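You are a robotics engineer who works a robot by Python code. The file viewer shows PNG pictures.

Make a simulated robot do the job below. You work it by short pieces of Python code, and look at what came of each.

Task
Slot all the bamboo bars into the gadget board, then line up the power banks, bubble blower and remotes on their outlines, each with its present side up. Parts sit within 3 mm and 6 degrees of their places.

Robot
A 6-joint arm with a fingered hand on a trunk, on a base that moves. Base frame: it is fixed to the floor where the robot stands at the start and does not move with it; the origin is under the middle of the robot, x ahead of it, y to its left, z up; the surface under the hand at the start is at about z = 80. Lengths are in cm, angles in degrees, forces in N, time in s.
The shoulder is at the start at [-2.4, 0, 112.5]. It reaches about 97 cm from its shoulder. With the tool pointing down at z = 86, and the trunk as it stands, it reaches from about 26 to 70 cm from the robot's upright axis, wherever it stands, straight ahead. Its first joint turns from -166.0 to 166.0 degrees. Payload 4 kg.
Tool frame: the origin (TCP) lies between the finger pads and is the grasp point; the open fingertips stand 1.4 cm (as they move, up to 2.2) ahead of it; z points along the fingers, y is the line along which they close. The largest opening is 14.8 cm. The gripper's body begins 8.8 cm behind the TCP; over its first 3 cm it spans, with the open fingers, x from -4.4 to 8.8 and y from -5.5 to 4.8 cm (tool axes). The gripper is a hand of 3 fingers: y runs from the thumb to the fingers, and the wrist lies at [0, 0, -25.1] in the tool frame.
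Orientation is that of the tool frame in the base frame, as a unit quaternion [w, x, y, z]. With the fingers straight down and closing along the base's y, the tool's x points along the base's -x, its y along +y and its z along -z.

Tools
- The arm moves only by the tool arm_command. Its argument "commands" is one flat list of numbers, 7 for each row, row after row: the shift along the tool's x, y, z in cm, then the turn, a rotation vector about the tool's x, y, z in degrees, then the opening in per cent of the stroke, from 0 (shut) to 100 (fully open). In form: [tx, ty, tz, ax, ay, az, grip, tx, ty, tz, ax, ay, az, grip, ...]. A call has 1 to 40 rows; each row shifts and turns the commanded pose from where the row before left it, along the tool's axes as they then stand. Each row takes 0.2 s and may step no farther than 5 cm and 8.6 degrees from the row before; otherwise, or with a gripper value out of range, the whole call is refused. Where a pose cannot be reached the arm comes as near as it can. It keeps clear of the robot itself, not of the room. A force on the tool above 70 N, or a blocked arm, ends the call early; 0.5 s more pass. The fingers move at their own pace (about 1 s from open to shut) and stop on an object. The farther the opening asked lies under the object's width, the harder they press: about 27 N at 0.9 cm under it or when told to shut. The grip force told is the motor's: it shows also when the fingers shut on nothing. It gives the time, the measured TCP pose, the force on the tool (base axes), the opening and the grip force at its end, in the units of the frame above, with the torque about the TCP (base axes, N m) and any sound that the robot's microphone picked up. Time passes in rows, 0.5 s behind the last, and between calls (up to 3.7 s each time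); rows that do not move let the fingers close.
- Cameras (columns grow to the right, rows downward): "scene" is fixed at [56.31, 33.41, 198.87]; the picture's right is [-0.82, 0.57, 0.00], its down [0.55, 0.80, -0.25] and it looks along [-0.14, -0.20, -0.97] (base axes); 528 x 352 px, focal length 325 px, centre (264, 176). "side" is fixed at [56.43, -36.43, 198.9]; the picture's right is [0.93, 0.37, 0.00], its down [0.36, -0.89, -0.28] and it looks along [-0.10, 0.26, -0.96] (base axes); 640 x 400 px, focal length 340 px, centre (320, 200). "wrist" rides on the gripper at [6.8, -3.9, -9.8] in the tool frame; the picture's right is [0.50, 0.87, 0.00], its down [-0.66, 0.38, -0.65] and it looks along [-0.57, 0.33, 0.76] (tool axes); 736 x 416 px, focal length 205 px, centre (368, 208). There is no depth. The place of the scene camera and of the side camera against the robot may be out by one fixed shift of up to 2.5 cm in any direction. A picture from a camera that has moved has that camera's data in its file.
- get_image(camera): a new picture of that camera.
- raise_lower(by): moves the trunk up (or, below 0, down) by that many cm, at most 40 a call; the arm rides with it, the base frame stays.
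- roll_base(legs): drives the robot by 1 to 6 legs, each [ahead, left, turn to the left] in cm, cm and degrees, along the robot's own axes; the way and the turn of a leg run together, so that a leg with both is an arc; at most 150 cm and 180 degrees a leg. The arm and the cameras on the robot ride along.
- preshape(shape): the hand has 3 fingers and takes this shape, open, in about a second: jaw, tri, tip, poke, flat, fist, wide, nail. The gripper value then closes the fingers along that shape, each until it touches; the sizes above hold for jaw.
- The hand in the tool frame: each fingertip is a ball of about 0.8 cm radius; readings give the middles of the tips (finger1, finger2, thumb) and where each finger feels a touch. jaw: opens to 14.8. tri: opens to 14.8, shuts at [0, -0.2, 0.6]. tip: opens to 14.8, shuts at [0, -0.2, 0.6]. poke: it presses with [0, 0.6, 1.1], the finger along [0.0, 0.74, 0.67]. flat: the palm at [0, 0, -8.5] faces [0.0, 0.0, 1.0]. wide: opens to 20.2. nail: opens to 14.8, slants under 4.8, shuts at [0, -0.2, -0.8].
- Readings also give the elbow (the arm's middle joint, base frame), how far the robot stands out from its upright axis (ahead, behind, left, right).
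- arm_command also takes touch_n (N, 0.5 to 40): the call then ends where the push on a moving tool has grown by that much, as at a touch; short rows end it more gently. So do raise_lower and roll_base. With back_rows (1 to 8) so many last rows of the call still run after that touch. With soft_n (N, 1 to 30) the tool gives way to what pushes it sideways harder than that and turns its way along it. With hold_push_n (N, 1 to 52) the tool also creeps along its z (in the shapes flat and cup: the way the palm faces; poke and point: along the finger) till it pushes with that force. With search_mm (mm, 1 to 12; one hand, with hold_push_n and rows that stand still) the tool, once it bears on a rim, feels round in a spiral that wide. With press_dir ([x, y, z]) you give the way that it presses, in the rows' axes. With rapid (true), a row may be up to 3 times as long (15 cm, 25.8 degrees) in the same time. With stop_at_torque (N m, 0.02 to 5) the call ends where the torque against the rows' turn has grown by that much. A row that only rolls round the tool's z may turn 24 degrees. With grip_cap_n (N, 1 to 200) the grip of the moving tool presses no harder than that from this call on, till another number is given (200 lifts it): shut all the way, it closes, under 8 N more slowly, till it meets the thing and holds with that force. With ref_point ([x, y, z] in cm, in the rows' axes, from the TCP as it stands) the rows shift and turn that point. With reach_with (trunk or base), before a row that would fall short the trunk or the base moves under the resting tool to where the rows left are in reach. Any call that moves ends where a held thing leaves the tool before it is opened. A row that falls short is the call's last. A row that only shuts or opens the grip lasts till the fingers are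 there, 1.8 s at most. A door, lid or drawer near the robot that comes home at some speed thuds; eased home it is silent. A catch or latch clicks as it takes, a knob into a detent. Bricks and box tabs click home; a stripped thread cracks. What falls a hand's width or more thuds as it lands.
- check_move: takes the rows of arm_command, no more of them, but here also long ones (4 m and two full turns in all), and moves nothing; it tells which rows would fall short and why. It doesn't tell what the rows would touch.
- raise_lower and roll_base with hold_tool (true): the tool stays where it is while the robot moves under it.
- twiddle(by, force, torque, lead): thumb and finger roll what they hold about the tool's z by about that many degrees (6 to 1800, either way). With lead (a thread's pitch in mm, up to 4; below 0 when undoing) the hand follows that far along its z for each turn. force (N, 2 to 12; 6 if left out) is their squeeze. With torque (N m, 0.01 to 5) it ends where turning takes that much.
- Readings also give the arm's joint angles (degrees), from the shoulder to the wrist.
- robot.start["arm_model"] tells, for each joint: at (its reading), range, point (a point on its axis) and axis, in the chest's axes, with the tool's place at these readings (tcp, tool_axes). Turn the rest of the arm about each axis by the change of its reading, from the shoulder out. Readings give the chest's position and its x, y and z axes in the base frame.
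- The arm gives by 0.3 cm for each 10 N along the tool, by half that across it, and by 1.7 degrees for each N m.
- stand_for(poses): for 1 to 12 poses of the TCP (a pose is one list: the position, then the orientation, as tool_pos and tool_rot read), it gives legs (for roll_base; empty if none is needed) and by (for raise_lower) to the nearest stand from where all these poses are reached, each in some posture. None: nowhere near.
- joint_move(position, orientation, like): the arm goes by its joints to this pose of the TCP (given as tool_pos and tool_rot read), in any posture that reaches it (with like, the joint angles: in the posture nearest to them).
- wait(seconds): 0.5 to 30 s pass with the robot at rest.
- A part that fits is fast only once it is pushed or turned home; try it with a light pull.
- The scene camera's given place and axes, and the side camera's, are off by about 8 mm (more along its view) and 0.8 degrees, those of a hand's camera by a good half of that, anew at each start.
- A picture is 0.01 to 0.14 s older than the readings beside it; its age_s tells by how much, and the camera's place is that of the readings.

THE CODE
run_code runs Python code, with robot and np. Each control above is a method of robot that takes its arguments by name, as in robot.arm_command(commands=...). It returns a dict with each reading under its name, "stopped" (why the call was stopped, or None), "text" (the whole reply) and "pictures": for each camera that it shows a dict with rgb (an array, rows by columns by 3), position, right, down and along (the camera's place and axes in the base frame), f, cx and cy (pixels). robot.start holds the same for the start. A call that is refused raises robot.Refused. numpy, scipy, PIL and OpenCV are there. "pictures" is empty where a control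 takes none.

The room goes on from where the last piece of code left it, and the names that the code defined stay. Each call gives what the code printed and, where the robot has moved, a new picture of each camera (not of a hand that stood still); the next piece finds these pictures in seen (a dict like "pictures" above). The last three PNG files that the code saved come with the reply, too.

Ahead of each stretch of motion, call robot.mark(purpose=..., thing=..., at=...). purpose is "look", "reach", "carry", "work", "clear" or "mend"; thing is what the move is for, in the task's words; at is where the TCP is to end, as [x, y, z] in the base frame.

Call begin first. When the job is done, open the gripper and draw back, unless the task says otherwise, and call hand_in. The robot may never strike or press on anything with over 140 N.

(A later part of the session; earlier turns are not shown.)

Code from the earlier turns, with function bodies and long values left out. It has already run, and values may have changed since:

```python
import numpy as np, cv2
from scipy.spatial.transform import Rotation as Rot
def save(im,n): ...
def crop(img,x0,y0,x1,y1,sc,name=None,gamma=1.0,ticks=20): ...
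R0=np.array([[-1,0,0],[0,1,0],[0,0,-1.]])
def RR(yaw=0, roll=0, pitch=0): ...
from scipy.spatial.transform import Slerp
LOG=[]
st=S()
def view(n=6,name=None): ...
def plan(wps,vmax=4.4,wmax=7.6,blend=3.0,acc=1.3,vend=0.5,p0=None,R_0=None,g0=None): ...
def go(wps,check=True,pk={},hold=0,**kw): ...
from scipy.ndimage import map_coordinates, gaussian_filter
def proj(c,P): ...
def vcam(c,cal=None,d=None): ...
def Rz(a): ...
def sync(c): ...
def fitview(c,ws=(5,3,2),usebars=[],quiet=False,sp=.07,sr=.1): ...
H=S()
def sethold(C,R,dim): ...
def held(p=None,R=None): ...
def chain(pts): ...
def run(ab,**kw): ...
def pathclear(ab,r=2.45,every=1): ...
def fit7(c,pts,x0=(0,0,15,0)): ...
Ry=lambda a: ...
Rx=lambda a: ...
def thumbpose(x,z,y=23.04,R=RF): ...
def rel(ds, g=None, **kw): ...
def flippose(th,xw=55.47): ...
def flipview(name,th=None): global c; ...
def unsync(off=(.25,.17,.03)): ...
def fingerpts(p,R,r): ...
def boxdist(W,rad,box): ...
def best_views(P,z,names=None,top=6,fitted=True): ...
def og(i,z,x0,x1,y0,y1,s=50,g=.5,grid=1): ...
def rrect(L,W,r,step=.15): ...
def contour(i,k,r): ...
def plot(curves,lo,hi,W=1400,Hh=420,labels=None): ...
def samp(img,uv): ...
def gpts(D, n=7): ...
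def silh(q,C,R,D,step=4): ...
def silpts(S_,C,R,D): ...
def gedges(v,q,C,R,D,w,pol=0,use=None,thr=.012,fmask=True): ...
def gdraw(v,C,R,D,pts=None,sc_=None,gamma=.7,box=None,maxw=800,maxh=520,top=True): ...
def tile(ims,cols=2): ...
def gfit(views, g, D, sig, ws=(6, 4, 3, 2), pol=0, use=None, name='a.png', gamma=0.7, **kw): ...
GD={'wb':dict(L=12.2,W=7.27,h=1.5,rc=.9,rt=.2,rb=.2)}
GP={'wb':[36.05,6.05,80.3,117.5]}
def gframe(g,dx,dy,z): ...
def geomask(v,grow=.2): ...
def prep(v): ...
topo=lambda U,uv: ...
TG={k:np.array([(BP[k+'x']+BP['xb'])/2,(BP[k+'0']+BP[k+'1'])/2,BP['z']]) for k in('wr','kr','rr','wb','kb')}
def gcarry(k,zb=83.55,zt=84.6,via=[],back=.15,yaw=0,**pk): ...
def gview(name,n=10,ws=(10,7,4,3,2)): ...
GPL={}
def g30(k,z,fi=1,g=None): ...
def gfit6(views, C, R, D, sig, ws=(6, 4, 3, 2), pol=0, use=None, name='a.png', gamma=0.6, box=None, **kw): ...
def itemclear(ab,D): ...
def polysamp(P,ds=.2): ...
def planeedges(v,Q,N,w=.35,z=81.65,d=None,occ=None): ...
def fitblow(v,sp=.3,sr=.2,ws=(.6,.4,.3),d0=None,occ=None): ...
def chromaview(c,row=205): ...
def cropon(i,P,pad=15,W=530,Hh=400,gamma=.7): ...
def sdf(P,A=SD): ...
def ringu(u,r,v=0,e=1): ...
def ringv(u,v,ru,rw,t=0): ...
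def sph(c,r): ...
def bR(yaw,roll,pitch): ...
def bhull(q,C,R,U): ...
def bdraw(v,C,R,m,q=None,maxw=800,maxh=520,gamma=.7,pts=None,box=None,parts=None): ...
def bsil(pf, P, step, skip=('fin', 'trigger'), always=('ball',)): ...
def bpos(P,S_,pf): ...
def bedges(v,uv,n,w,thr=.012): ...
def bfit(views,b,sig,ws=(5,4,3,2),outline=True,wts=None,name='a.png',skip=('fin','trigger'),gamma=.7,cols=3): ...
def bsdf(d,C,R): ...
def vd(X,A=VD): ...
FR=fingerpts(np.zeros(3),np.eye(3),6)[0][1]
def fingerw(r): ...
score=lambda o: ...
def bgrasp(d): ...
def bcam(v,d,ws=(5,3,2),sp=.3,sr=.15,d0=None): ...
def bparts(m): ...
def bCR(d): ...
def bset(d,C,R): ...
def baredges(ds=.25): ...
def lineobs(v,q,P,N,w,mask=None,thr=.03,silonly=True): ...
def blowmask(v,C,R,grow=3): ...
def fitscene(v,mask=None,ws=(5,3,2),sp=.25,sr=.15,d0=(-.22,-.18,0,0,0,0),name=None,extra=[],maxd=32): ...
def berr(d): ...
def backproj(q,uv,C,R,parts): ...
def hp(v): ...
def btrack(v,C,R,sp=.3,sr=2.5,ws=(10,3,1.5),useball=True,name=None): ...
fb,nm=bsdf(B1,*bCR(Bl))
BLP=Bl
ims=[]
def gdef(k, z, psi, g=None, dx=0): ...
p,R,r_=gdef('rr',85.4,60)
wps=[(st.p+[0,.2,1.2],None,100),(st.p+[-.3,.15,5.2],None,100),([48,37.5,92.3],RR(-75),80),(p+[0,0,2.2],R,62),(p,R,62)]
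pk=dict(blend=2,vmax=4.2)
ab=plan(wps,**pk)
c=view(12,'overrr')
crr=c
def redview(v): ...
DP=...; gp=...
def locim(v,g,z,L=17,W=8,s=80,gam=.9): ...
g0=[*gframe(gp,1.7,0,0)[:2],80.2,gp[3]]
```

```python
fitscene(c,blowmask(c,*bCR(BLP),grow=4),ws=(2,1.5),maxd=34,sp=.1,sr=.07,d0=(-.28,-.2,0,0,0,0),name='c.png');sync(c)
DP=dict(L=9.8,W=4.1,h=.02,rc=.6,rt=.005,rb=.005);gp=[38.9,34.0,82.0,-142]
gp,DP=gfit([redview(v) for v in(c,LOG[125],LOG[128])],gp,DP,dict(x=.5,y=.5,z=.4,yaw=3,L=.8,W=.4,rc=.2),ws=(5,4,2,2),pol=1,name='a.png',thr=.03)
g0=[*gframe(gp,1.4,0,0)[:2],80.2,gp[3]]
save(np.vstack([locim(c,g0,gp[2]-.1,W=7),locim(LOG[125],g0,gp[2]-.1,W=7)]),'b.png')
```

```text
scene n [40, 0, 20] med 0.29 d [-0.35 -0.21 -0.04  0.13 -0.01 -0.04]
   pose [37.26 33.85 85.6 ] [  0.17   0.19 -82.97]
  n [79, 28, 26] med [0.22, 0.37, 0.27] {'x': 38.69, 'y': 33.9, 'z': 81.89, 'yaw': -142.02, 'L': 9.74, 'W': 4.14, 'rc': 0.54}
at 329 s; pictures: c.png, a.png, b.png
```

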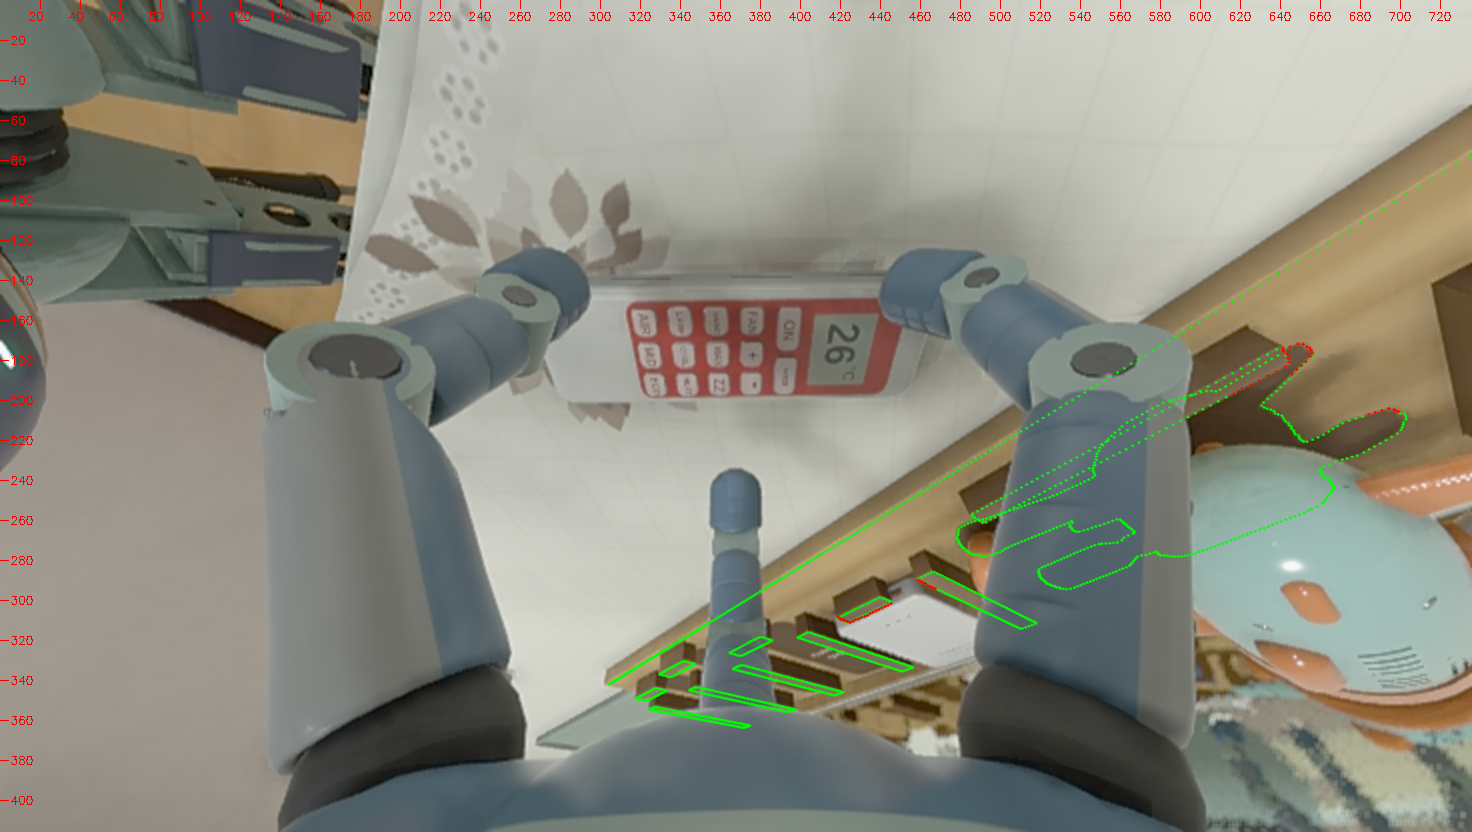

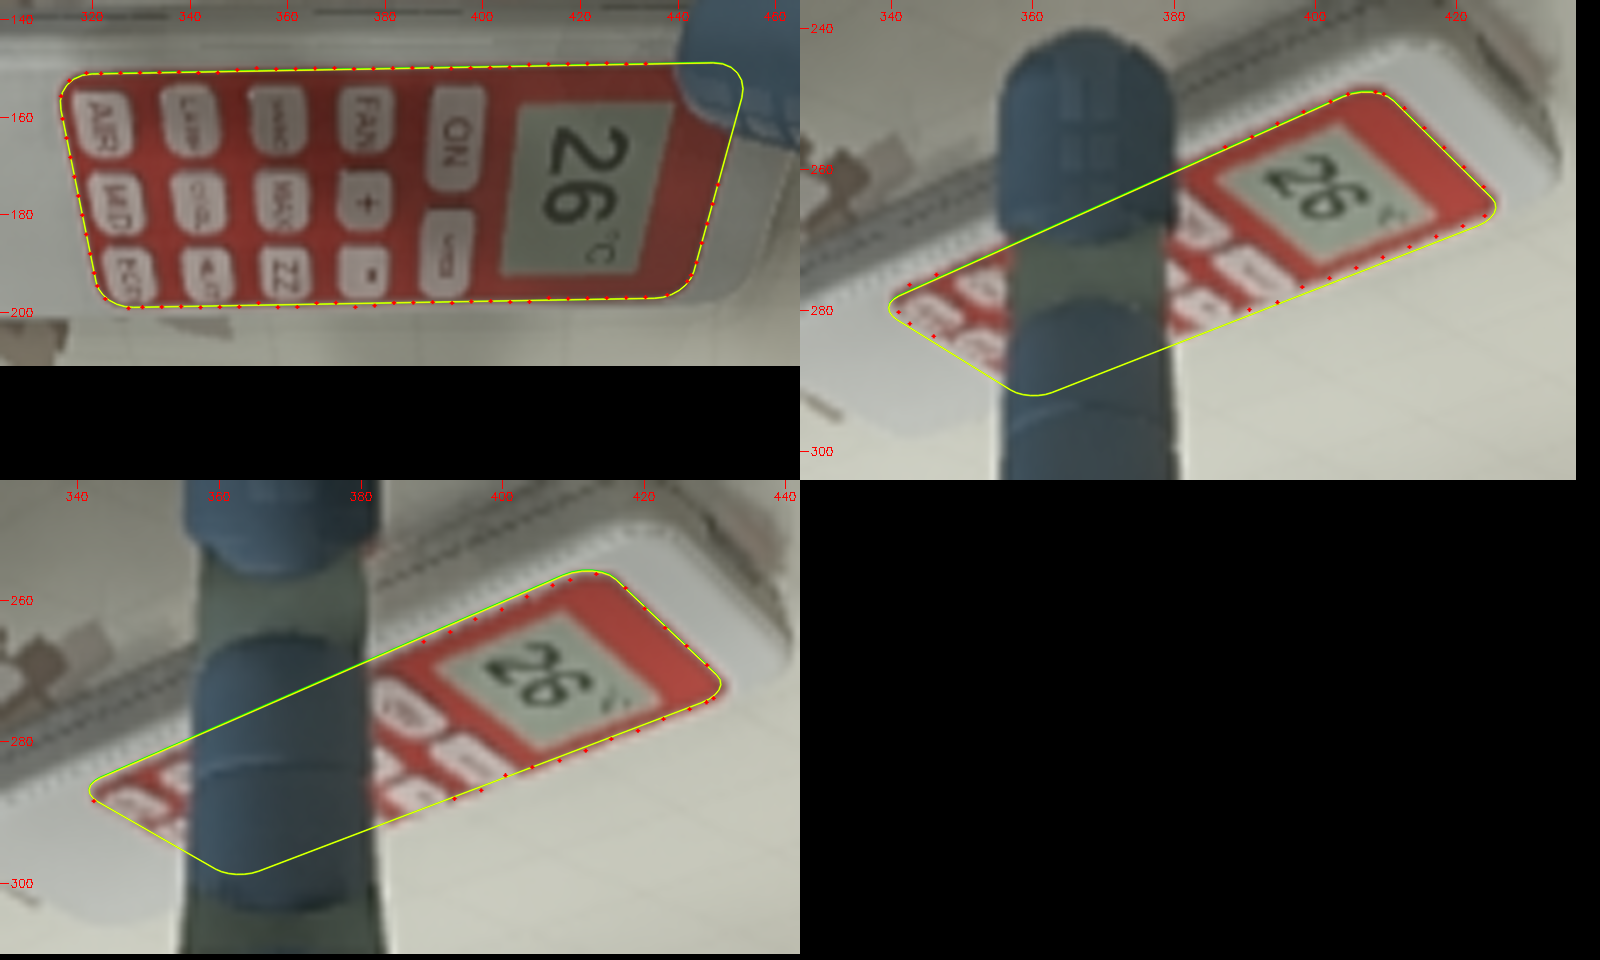

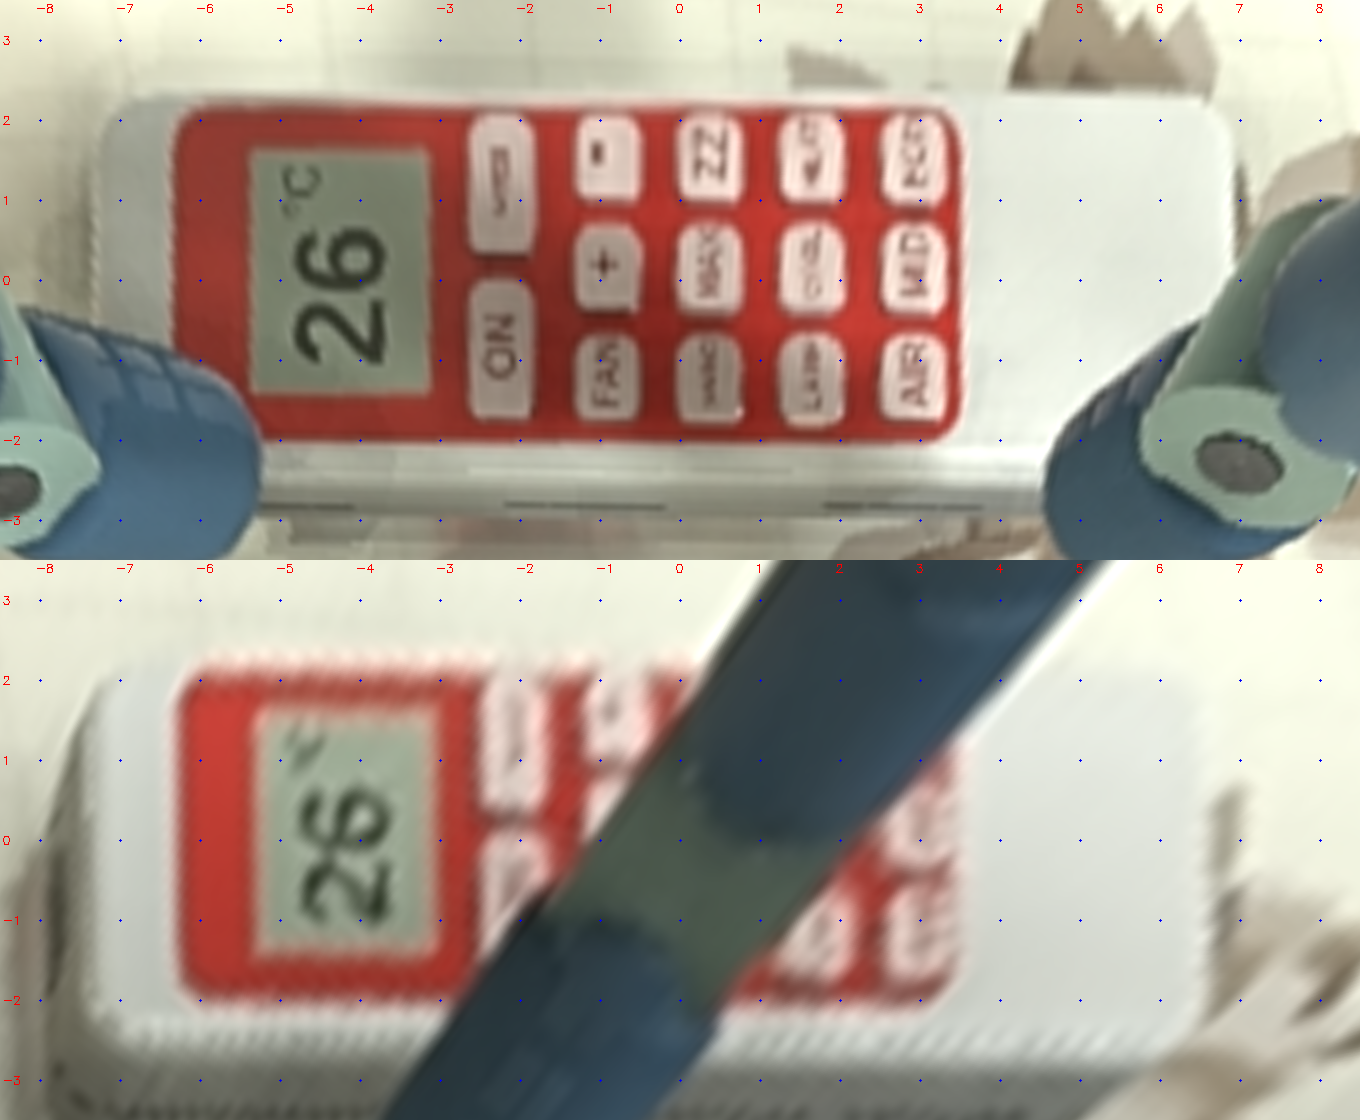

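```python
POFF=-1.2;GD['rr'].update(h=1.75,rt=.35);GP['rr']=[*gframe(gp,-POFF,0,0)[:2],gp[2]-1.75,gp[3]];print(GP['rr'])
p,R,r_=gdef('rr',82.0,60);print(p-st.p)
r=run(chain([(p+[0,0,1.4],R,60,2),(p,R,57,3)]),touch_n=4)
def rrfit(c,C,R,six=True,name='a.png',ws=(5,3,2)):
    Cp=C+R@[POFF,0,1.75];sig=dict(x=.4,y=.4,z=.15,rz=3,**(dict(rx=1.5,ry=1.5) if six else {}))
    Cp,R,_=gfit6([redview(c)],Cp,R,DP,sig,ws=ws,pol=1,name=name,thr=.03,gamma=.9);return Cp-R@[POFF,0,1.75],R
c=view(8,'atrr');prep(c);c['d']=crr['d'].copy();c['d'][3:]=0;sync(c)
C,Rr=rrfit(c,np.array(GP['rr'][:3]),Rz(GP['rr'][3]),False);g=[*C,Rot.from_matrix(Rr).as_euler('ZYX',degrees=True)[0]];d=gdef('rr',82.0,60,g)[0]-st.p;print(g,d)
assert r['stopped'] is None and np.abs(d).max()<.3
r=run(chain([(None,None,48,1),(None,None,41,1),(None,None,35,1),(None,None,35,1)]),grip_cap_n=10)
print(r['touch'],[round(float(np.hypot(*t[:2])),2) for t in r['fingertips']],r['finger_force'])
c=view(8,'griprr');prep(c);c['d']=crr['d'].copy();c['d'][3:]=0;sync(c)
C,Rr=rrfit(c,C,Rr,ws=(8,5,3,2));sethold(C,Rr,[14.5,5,1.75]);print(H.t)
```

```text
[np.float64(37.7390875649191), np.float64(33.15669871700425), np.float64(80.13772794977517), np.float64(-142.0240742422851)]
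[-0.15410467  0.11848085 -3.59732889]
t 331.3 stop None | p [37.44, 34.25, 81.99] rv [ -0.5   0.3 -82.6] F [-0.6, -0.2, 0.0] M [0.05, 0.02, 0.01] gap 8.47 gf 0.1
    {'fingertips': [[4.45, 2.52, 0.55], [-4.3, 2.65, 0.64], [0.01, -5.01, 0.64]], 'joint angles': [-35.2, 34.2, 0.0, 121.0, -13.2, 19.5, 40.1], "joints allow a turn about the tool's z of": [130.0, -210.0], 'robot x, y, heading': [6.33, 9.77, 0.0], 'chest position': [0.6, 10.1, 112.92]}
    rows 5 err [ 0.34  0.28 -0.01]
   pose [37.05 34.08 81.86] [ -0.55   0.17 -82.51]
  n [98] med [0.06] {'x': 38.6, 'y': 33.95, 'z': 81.84, 'rz': -0.11} ypr [-142.13    0.      0.  ]
[np.float64(37.65663002812325), np.float64(33.208791273378324), np.float64(80.09272297735222), np.float64(-142.1314773400098)] [-0.02333543 -0.05132993  0.13542631]
t 333.2 stop None | p [37.45, 34.26, 82.01] rv [ -0.5   0.3 -82.5] F [-0.1, 0.4, 0.7] M [-0.01, 0.01, -0.01] gap 6.21 gf 10.3
    {'mean force': [0.19, 0.12, 0.17], 'fingertips': [[3.24, 1.78, 0.63], [-3.84, 2.25, 0.52], [0.02, -3.8, 0.65]], 'touch': [[2.58, 2.03, 0.64], [-3.21, 1.81, 0.61], [-0.63, -3.59, 0.57]], 'joint angles': [-35.2, 34.2, 0.0, 121.0, -13.3, 19.5, 40.1], "joints allow a turn about the tool's z of": [130.0, -210.0], 'robot x, y, heading': [6.33, 9.77, 0.0], 'chest position': [0.61, 10.1, 112.92]}
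    rows 4 err [0.4  0.18 0.15]
[[2.58, 2.03, 0.64], [-3.21, 1.81, 0.61], [-0.63, -3.59, 0.57]] [3.7, 4.45, 3.8] 10.3
   pose [37.06 34.08 81.87] [ -0.56   0.16 -82.42]
  n [76] med [0.98] {'x': 38.62, 'y': 33.75, 'z': 81.9, 'rz': 2.04, 'rx': 0.49, 'ry': 0.85} ypr [-140.08   -0.36   -0.91]
[-1.15012216  0.48129963  1.71864868]
at 334 s; pictures: scene, wrist, side, a.png
```

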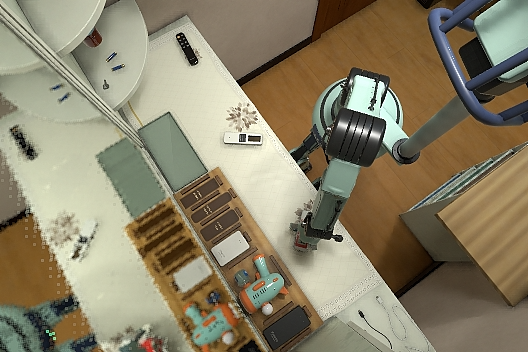

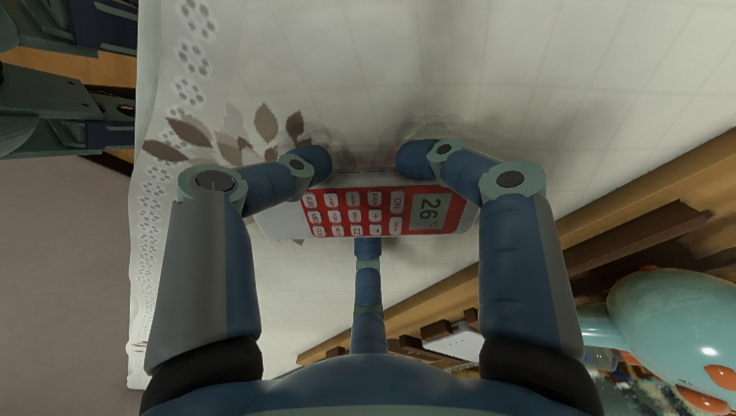

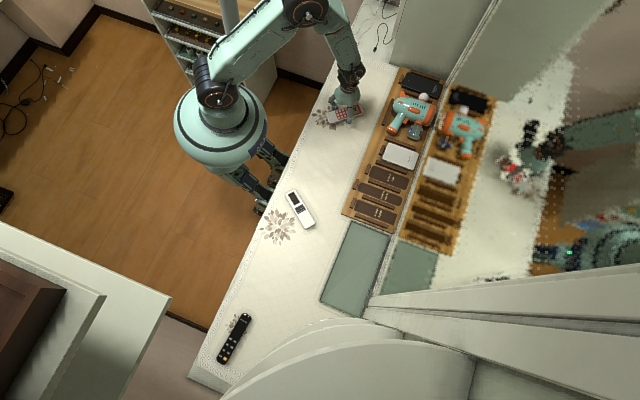

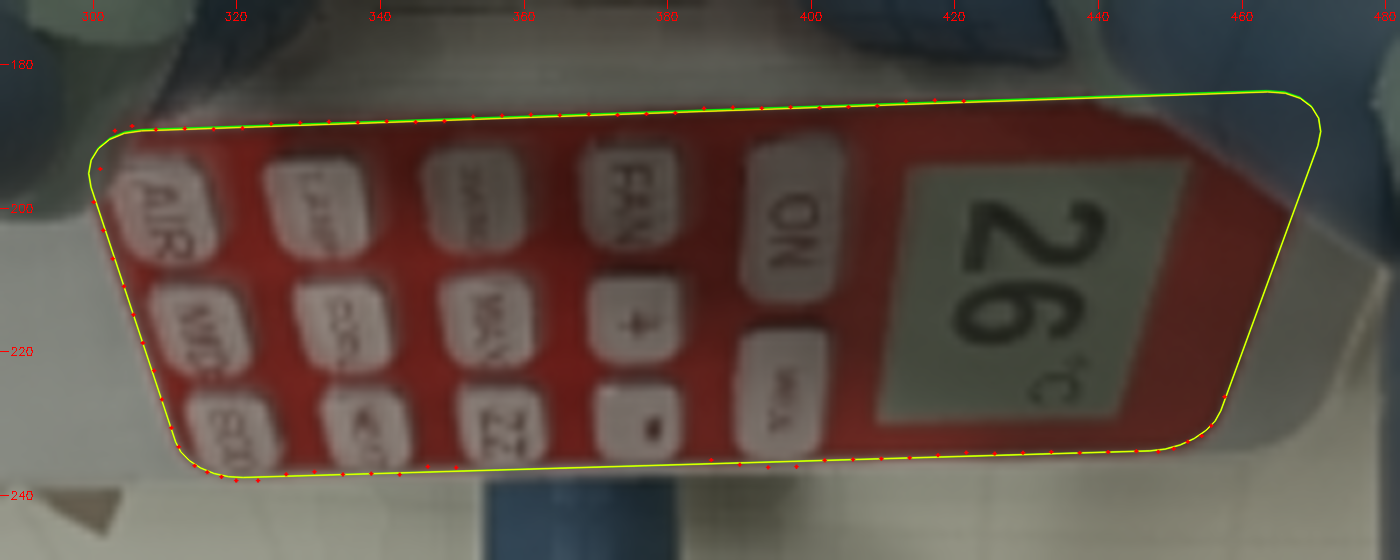

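```python
def gcarry2(k,zb=83.45,zt=84.6,via=[],back=.1,**pk):
    C,Rr,_=held();yw=Rot.from_matrix(Rr).as_euler('ZYX',degrees=True)[0];Rt=Rz(-yw)@RR(Rot.from_matrix(st.R@R0.T).as_euler('ZYX',degrees=True)[0])
    pt=np.r_[TG[k][:2]-[back,0],zb]-Rt@H.t;zz=pt[2]+zt-zb;sl=Slerp([0,1],Rot.from_matrix(np.array([st.R,Rt])))
    wps=[([st.p[0],st.p[1],zz-1.2],None,None)]+[([x,y,zz+dz],sl(t).as_matrix(),None) for x,y,dz,t in via]+[([pt[0]-2.5,pt[1],zz],Rt,None),(pt,Rt,None)]
    pk=dict(dict(blend=2.2,vmax=3.9,wmax=7.2,acc=.9),**pk);ab=plan(wps,**pk);w=pathclear(ab);print('   path',len(ab),w,itemclear(ab,GD[k]));assert all(v[0]>0 for v in w.values())
    robot.mark(purpose='carry',thing={'rr':'red remote','wr':'white remote','kr':'black remote'}[k],at=(pt-[0,0,.6]).round(1).tolist())
    return go(wps,pk=pk,hold=1)
gcarry2('rr',via=[(47,20,.3,.6)])
print(st.r['touch'])
c=view(12,'hovrr');prep(c);C,Rr,dim=held();c['held']=[(C+Rr@[0,0,dim[2]/2],Rr,np.array(dim)+[.6,.8,.3])]+list(GPL.values())
fitview(c,ws=(8,5,3,2),sp=.25,sr=.15);d1=c['d'].copy();sync(c)
C,Rr=rrfit(c,*held()[:2],ws=(6,4,3,2));print(C-TG['rr'],st.R.T@(C-st.p))
fitscene(c,blowmask(c,*bCR(BLP),grow=4),ws=(2,1.5),maxd=30,sp=.15,sr=.1,d0=d1,name='b.png',extra=c['held'][:1])
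```

```text
path 25 {'mirror': (3.1, 'hand', 24)} {'z': (83.4, 24), 'mirror': (1.2, 24)}
t 339.1 stop None | p [62.17, 13.01, 85.36] rv [ 0.  -0.4 57.7] F [0.1, -0.1, -1.6] M [-0.01, -0.01, -0.02] gap 5.4 gf 6.3
    {'fingertips': [[2.69, 1.03, 0.43], [-3.81, 2.25, 0.72], [0.01, -3.1, 0.5]], 'touch': [[2.04, 1.35, 0.33], [-3.39, 1.92, 0.63], [-0.51, -2.8, 0.52]], 'joint angles': [-2.8, 44.2, 0.0, 84.4, -0.4, 43.5, -144.8], "joints allow a turn about the tool's z of": [310.0, -20.0], 'robot x, y, heading': [6.33, 9.77, 0.0], 'chest position': [0.6, 10.1, 112.92]}
    rows 26 err [0.44 0.27 0.19] [ 0.17 -0.3   0.08]
[[2.04, 1.35, 0.33], [-3.39, 1.92, 0.63], [-0.51, -2.8, 0.52]]
   view n 44 med 0.05 d [-0.2  -0.19 -0.05 -0.01  0.01  0.05]
   pose [61.95 12.87 85.33] [-0.08 -0.41 57.89]
  n [55] med [0.3] {'x': 60.89, 'y': 14.18, 'z': 85.33, 'rz': -0.36, 'rx': -0.82, 'ry': -0.35} ypr [-0.13 -0.56 -1.56]
[0.07315564 0.15994132 1.93602581] [-1.13990318  0.53833899  1.74866169]
   scene n [93, 15, 3] med 0.25 d [-0.24 -0.2  -0.08 -0.03  0.07  0.17]
at 339 s; pictures: scene, wrist, side, a.png, b.png
```

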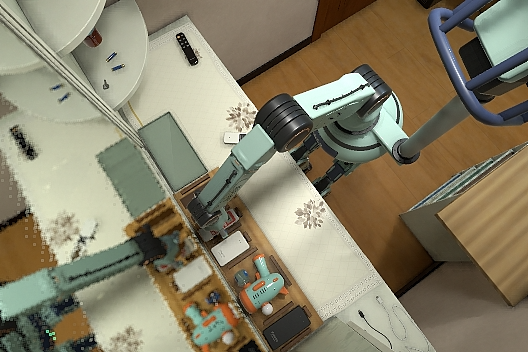

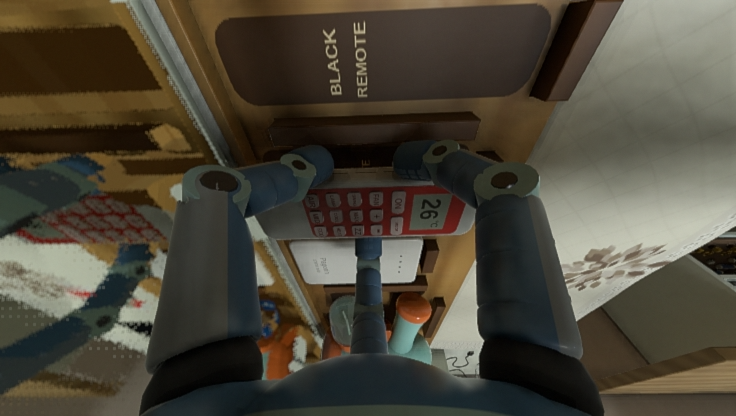

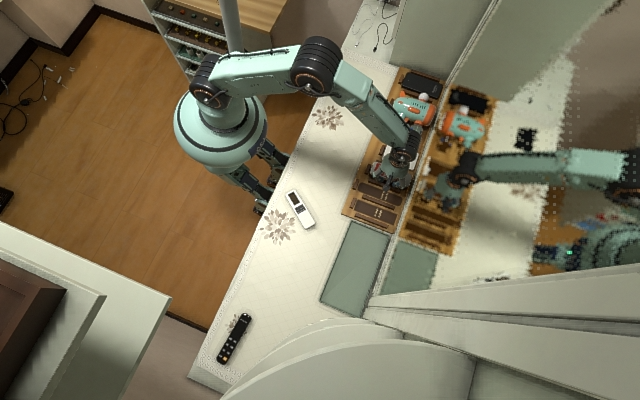

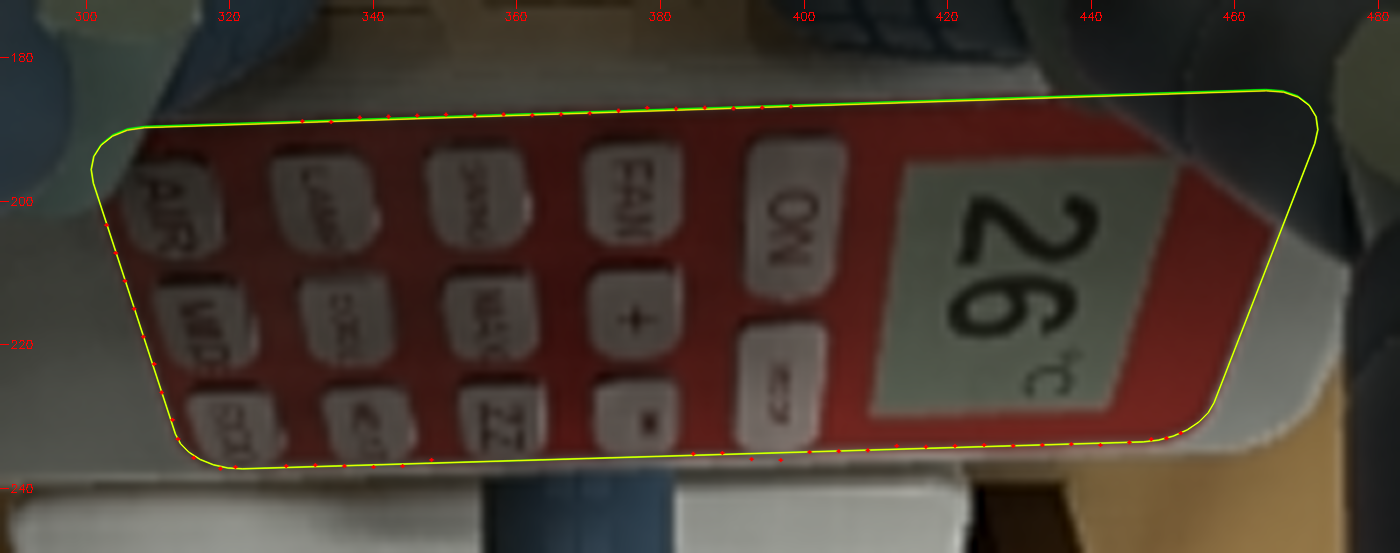

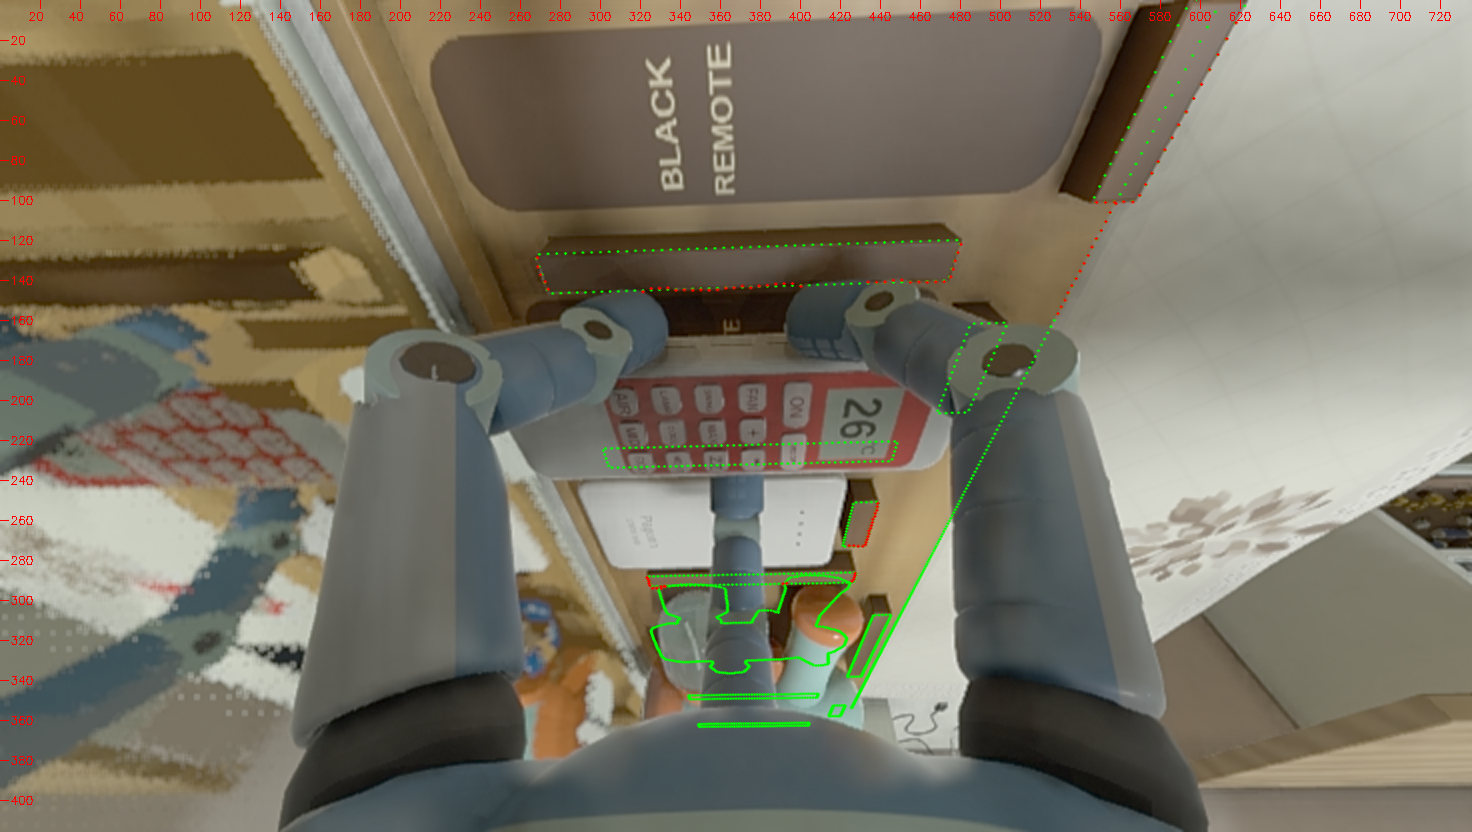

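```python
c['d']=(d1+c['d'])/2;sync(c);C,Rr=rrfit(c,*held()[:2],ws=(4,3,2),name=None);sethold(C,Rr,[14.5,5,1.75])
Cm=C+Rr@[0,0,.9];pt=st.p+np.r_[TG['rr'][:2]+[0,.07]-Cm[:2],0];pt[2]=84.64;print(pt-st.p)
robot.mark(purpose='carry',thing='red remote',at=pt.round(1).tolist())
r=run(chain([(pt+[0,0,.3],None,None,1),(pt,None,None,2)]),touch_n=3.5)
def rview(name,k,fit):
    c=view(10,name);prep(c);C,Rr,dim=held();c['held']=[(C+Rr@[0,0,dim[2]/2-.5],Rr,np.array(dim)+[.6,.8,1.3])]+list(GPL.values());fitview(c,ws=(8,5,3,2),sp=.25,sr=.15);sync(c)
    C,Rr=fit(c,*held()[:2]);print('   off',(C+Rr@[0,0,.9]-TG[k]-[0,0,.9]).round(2),'in hand',(st.R.T@(C-st.p)).round(2),'r',[round(float(np.hypot(*t[:2])),2) for t in st.r['fingertips']],st.r['finger_force']);return c,C,Rr
c,C,Rr=rview('lowrr','rr',rrfit)
```

```text
pose [61.93 12.87 85.32] [-0.08 -0.38 57.95]
  n [55] med [0.28] {'x': 60.88, 'y': 14.18, 'z': 85.3, 'rz': -0.27, 'rx': -0.71, 'ry': -0.29} ypr [ 0.03 -0.48 -1.45]
[-0.05280432 -0.12158401 -0.68039636]
t 340.0 stop None | p [61.99, 12.73, 84.76] rv [ 0.  -0.4 57.7] F [0.5, -0.6, 0.3] M [0.06, -0.02, 0.02] gap 5.38 gf 6.0
    {'fingertips': [[2.69, 1.03, 0.43], [-3.81, 2.25, 0.72], [0.01, -3.1, 0.5]], 'touch': [[2.09, 1.41, 0.54], [-3.32, 1.99, 0.7], [-0.49, -2.87, 0.6]], 'joint angles': [-2.6, 44.8, 0.0, 84.5, -0.3, 42.8, -145.0], "joints allow a turn about the tool's z of": [310.0, -20.0], 'robot x, y, heading': [6.33, 9.77, 0.0], 'chest position': [0.6, 10.09, 112.92]}
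    rows 3 err [ 0.11 -0.02  0.12]
   view n 44 med 0.05 d [-0.12 -0.1  -0.06 -0.01 -0.    0.01]
   pose [61.92 12.73 84.7 ] [-5.000e-02 -4.500e-01  5.788e+01]
  n [55] med [0.25] {'x': 60.85, 'y': 14.01, 'z': 84.69, 'rz': 0.02, 'rx': -0.09, 'ry': -0.43} ypr [-0.03 -0.95 -1.49]
   off [0.03 0.02 1.31] in hand [-1.12  0.53  1.74] r [2.88, 4.42, 3.1] 6.0
at 340 s; pictures: scene, wrist, side, a.png
```

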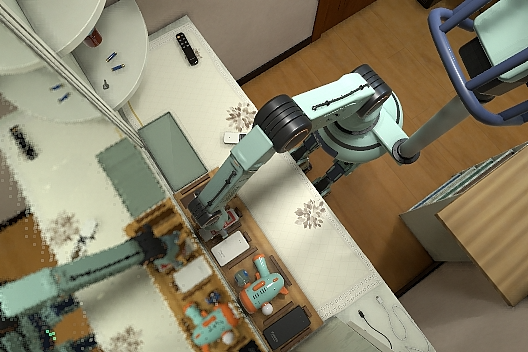

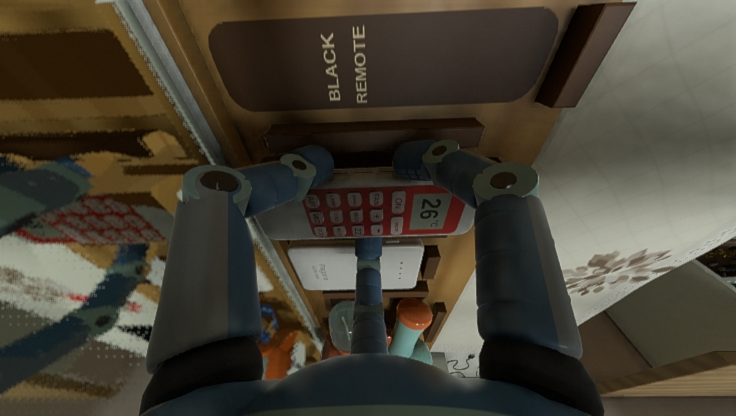

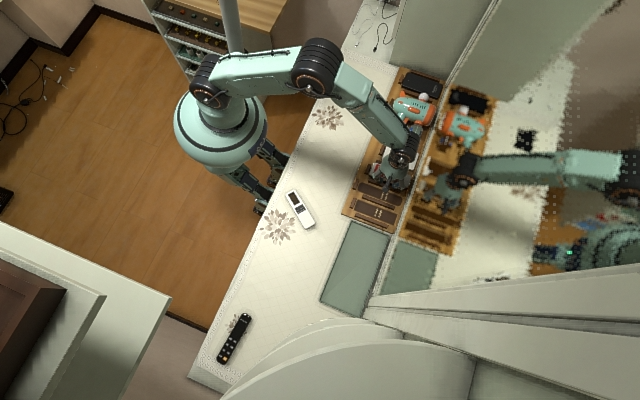

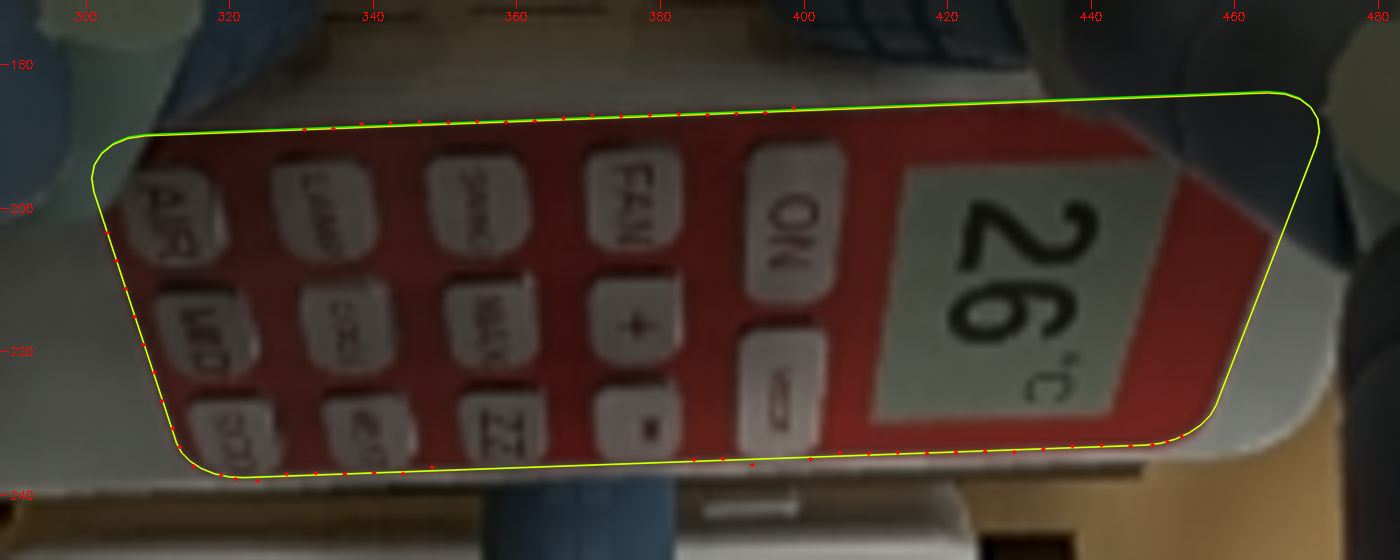

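```python
sethold(C,Rr,[14.5,5,1.75])
robot.mark(purpose='clear',thing='red remote',at=st.p.round(1).tolist())
r=run(chain([(st.p+[0,.05,0],None,38,1)]))
c=view(10,'easerr');prep(c);C,Rr,dim=held();c['held']=[(C+Rr@[0,0,.3],Rr,np.array(dim)+[.6,1.2,1.4])]+list(GPL.values());fitview(c,ws=(8,5,3,2),sp=.25,sr=.15);sync(c)
print(st.r['touch'],[round(float(np.hypot(*t[:2])),2) for t in st.r['fingertips']],st.r['finger_force'])
save(np.hstack([gdraw(c,C,Rr,GD['rr'],box=(230,130,510,270),maxw=800,gamma=.7),gdraw(c,TG['rr'],np.eye(3),GD['rr'],box=(230,130,510,270),maxw=800,gamma=.7)]),'b.png')
```

```text
t 340.7 stop None | p [61.99, 12.69, 84.74] rv [ 0.  -0.5 57.7] F [-0.4, -1.5, 2.1] M [0.01, 0.01, -0.04] gap 5.62 gf 0.0
    {'fingertips': [[2.71, 0.82, 0.43], [-3.85, 2.23, 0.66], [-0.01, -3.27, 0.49]], 'touch': [[2.23, 1.33, 0.54], [-3.62, 2.48, 1.02], [-0.11, -3.06, 0.94]], 'joint angles': [-2.6, 44.8, 0.0, 84.6, -0.2, 42.6, -145.0], "joints allow a turn about the tool's z of": [310.0, -20.0], 'robot x, y, heading': [6.33, 9.77, 0.0], 'chest position': [0.6, 10.08, 112.92]}
    rows 1 err [ 0.07 -0.09  0.04]
   view n 44 med 0.05 d [-0.11 -0.18 -0.05 -0.01 -0.01 -0.01]
   pose [61.93 12.61 84.68] [-0.06 -0.55 57.87]
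[[2.23, 1.33, 0.54], [-3.62, 2.48, 1.02], [-0.11, -3.06, 0.94]] [2.83, 4.45, 3.27] 0.0
at 341 s; pictures: scene, wrist, side, b.png
```

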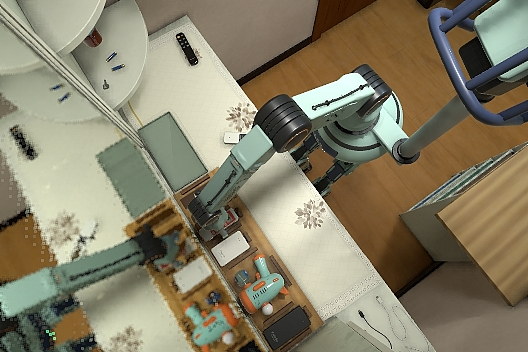

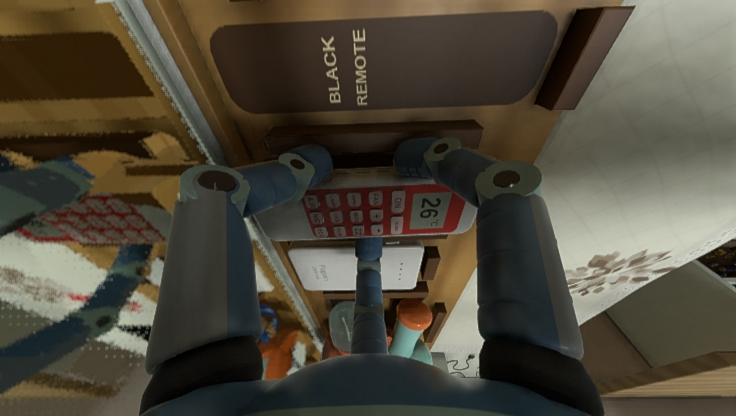

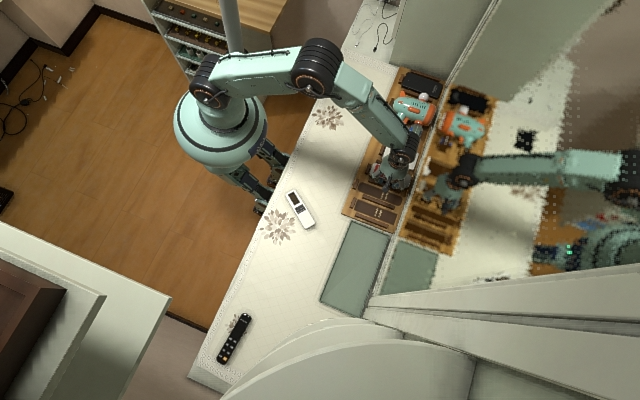

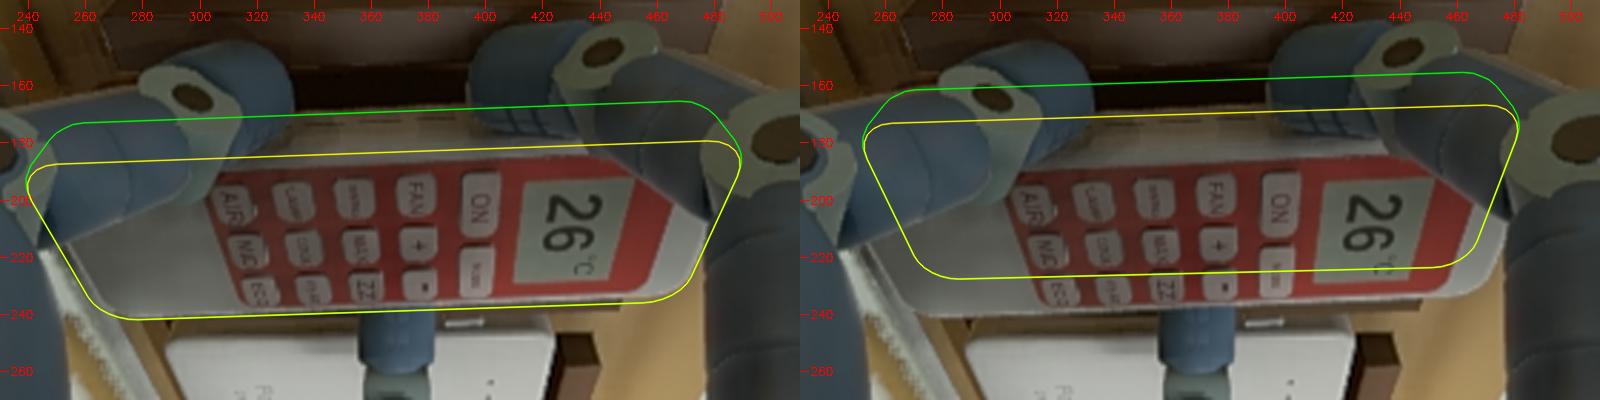

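```python
C,Rr=rrfit(c,*held()[:2],ws=(4,3,2),name=None);off=C+Rr@[0,0,.9]-TG['rr'];print(off)
r=run(chain([(st.p+[0,np.clip(-off[1],0,.15),.08],None,38,1),(None,None,56,1),(None,None,56,1)]))
c=view(10,'relrr');prep(c);c['held']=[(TG['rr']+[0,0,.9],np.eye(3),np.array([15.1,6,2]))]+list(GPL.values());fitview(c,ws=(8,5,3,2),sp=.25,sr=.15);sync(c)
print(st.r.get('touch'),[round(float(np.hypot(*t[:2])),2) for t in st.r['fingertips']])
C,Rr=rrfit(c,TG['rr'].copy(),np.eye(3),False,ws=(8,5,3,2));print(C-TG['rr'])
save(locim(c,[*TG['rr'][:2],0,0],83.25,W=10,L=18),'b.png')
```

```text
n [58] med [0.25] {'x': 60.85, 'y': 13.87, 'z': 84.69, 'rz': 0.55, 'rx': -0.11, 'ry': -0.18} ypr [ 0.51 -1.21 -1.55]
[ 0.0310675  -0.11500645  2.2121184 ]
t 342.7 stop None | p [61.93, 13.07, 84.85] rv [-0.1 -0.1 57.7] F [-0.4, -0.4, 2.9] M [-0.06, 0.13, -0.01] gap 8.32 gf 0.1
    {'mean force': [-0.86, -0.38, 2.9], 'fingertips': [[4.21, 2.45, 0.57], [-4.28, 2.54, 0.67], [-0.06, -5.02, 0.47]], 'touch': [[4.45, 2.47, 1.51], [-4.42, 2.71, 1.54], None], 'joint angles': [-2.9, 44.7, 0.0, 84.4, -0.5, 43.2, -144.5], "joints allow a turn about the tool's z of": [310.0, -20.0], 'robot x, y, heading': [6.33, 9.77, 0.0], 'chest position': [0.58, 10.1, 112.92]}
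    rows 3 err [0.   0.35 0.09]
   view n 4 med 0.82 d [-0.16  0.    0.03 -0.02  0.01 -0.01]
   pose [61.84 13.08 84.87] [-0.14 -0.17 57.84]
[[4.45, 2.47, 1.51], [-4.42, 2.71, 1.54], None] [4.87, 4.98, 5.02]
  n [85] med [0.25] {'x': 60.85, 'y': 14.51, 'z': 83.37, 'rz': -0.7} ypr [-0.7  0.   0. ]
[ 0.00881164  0.5220208  -0.02895746]
at 343 s; pictures: scene, wrist, side, a.png, b.png
```

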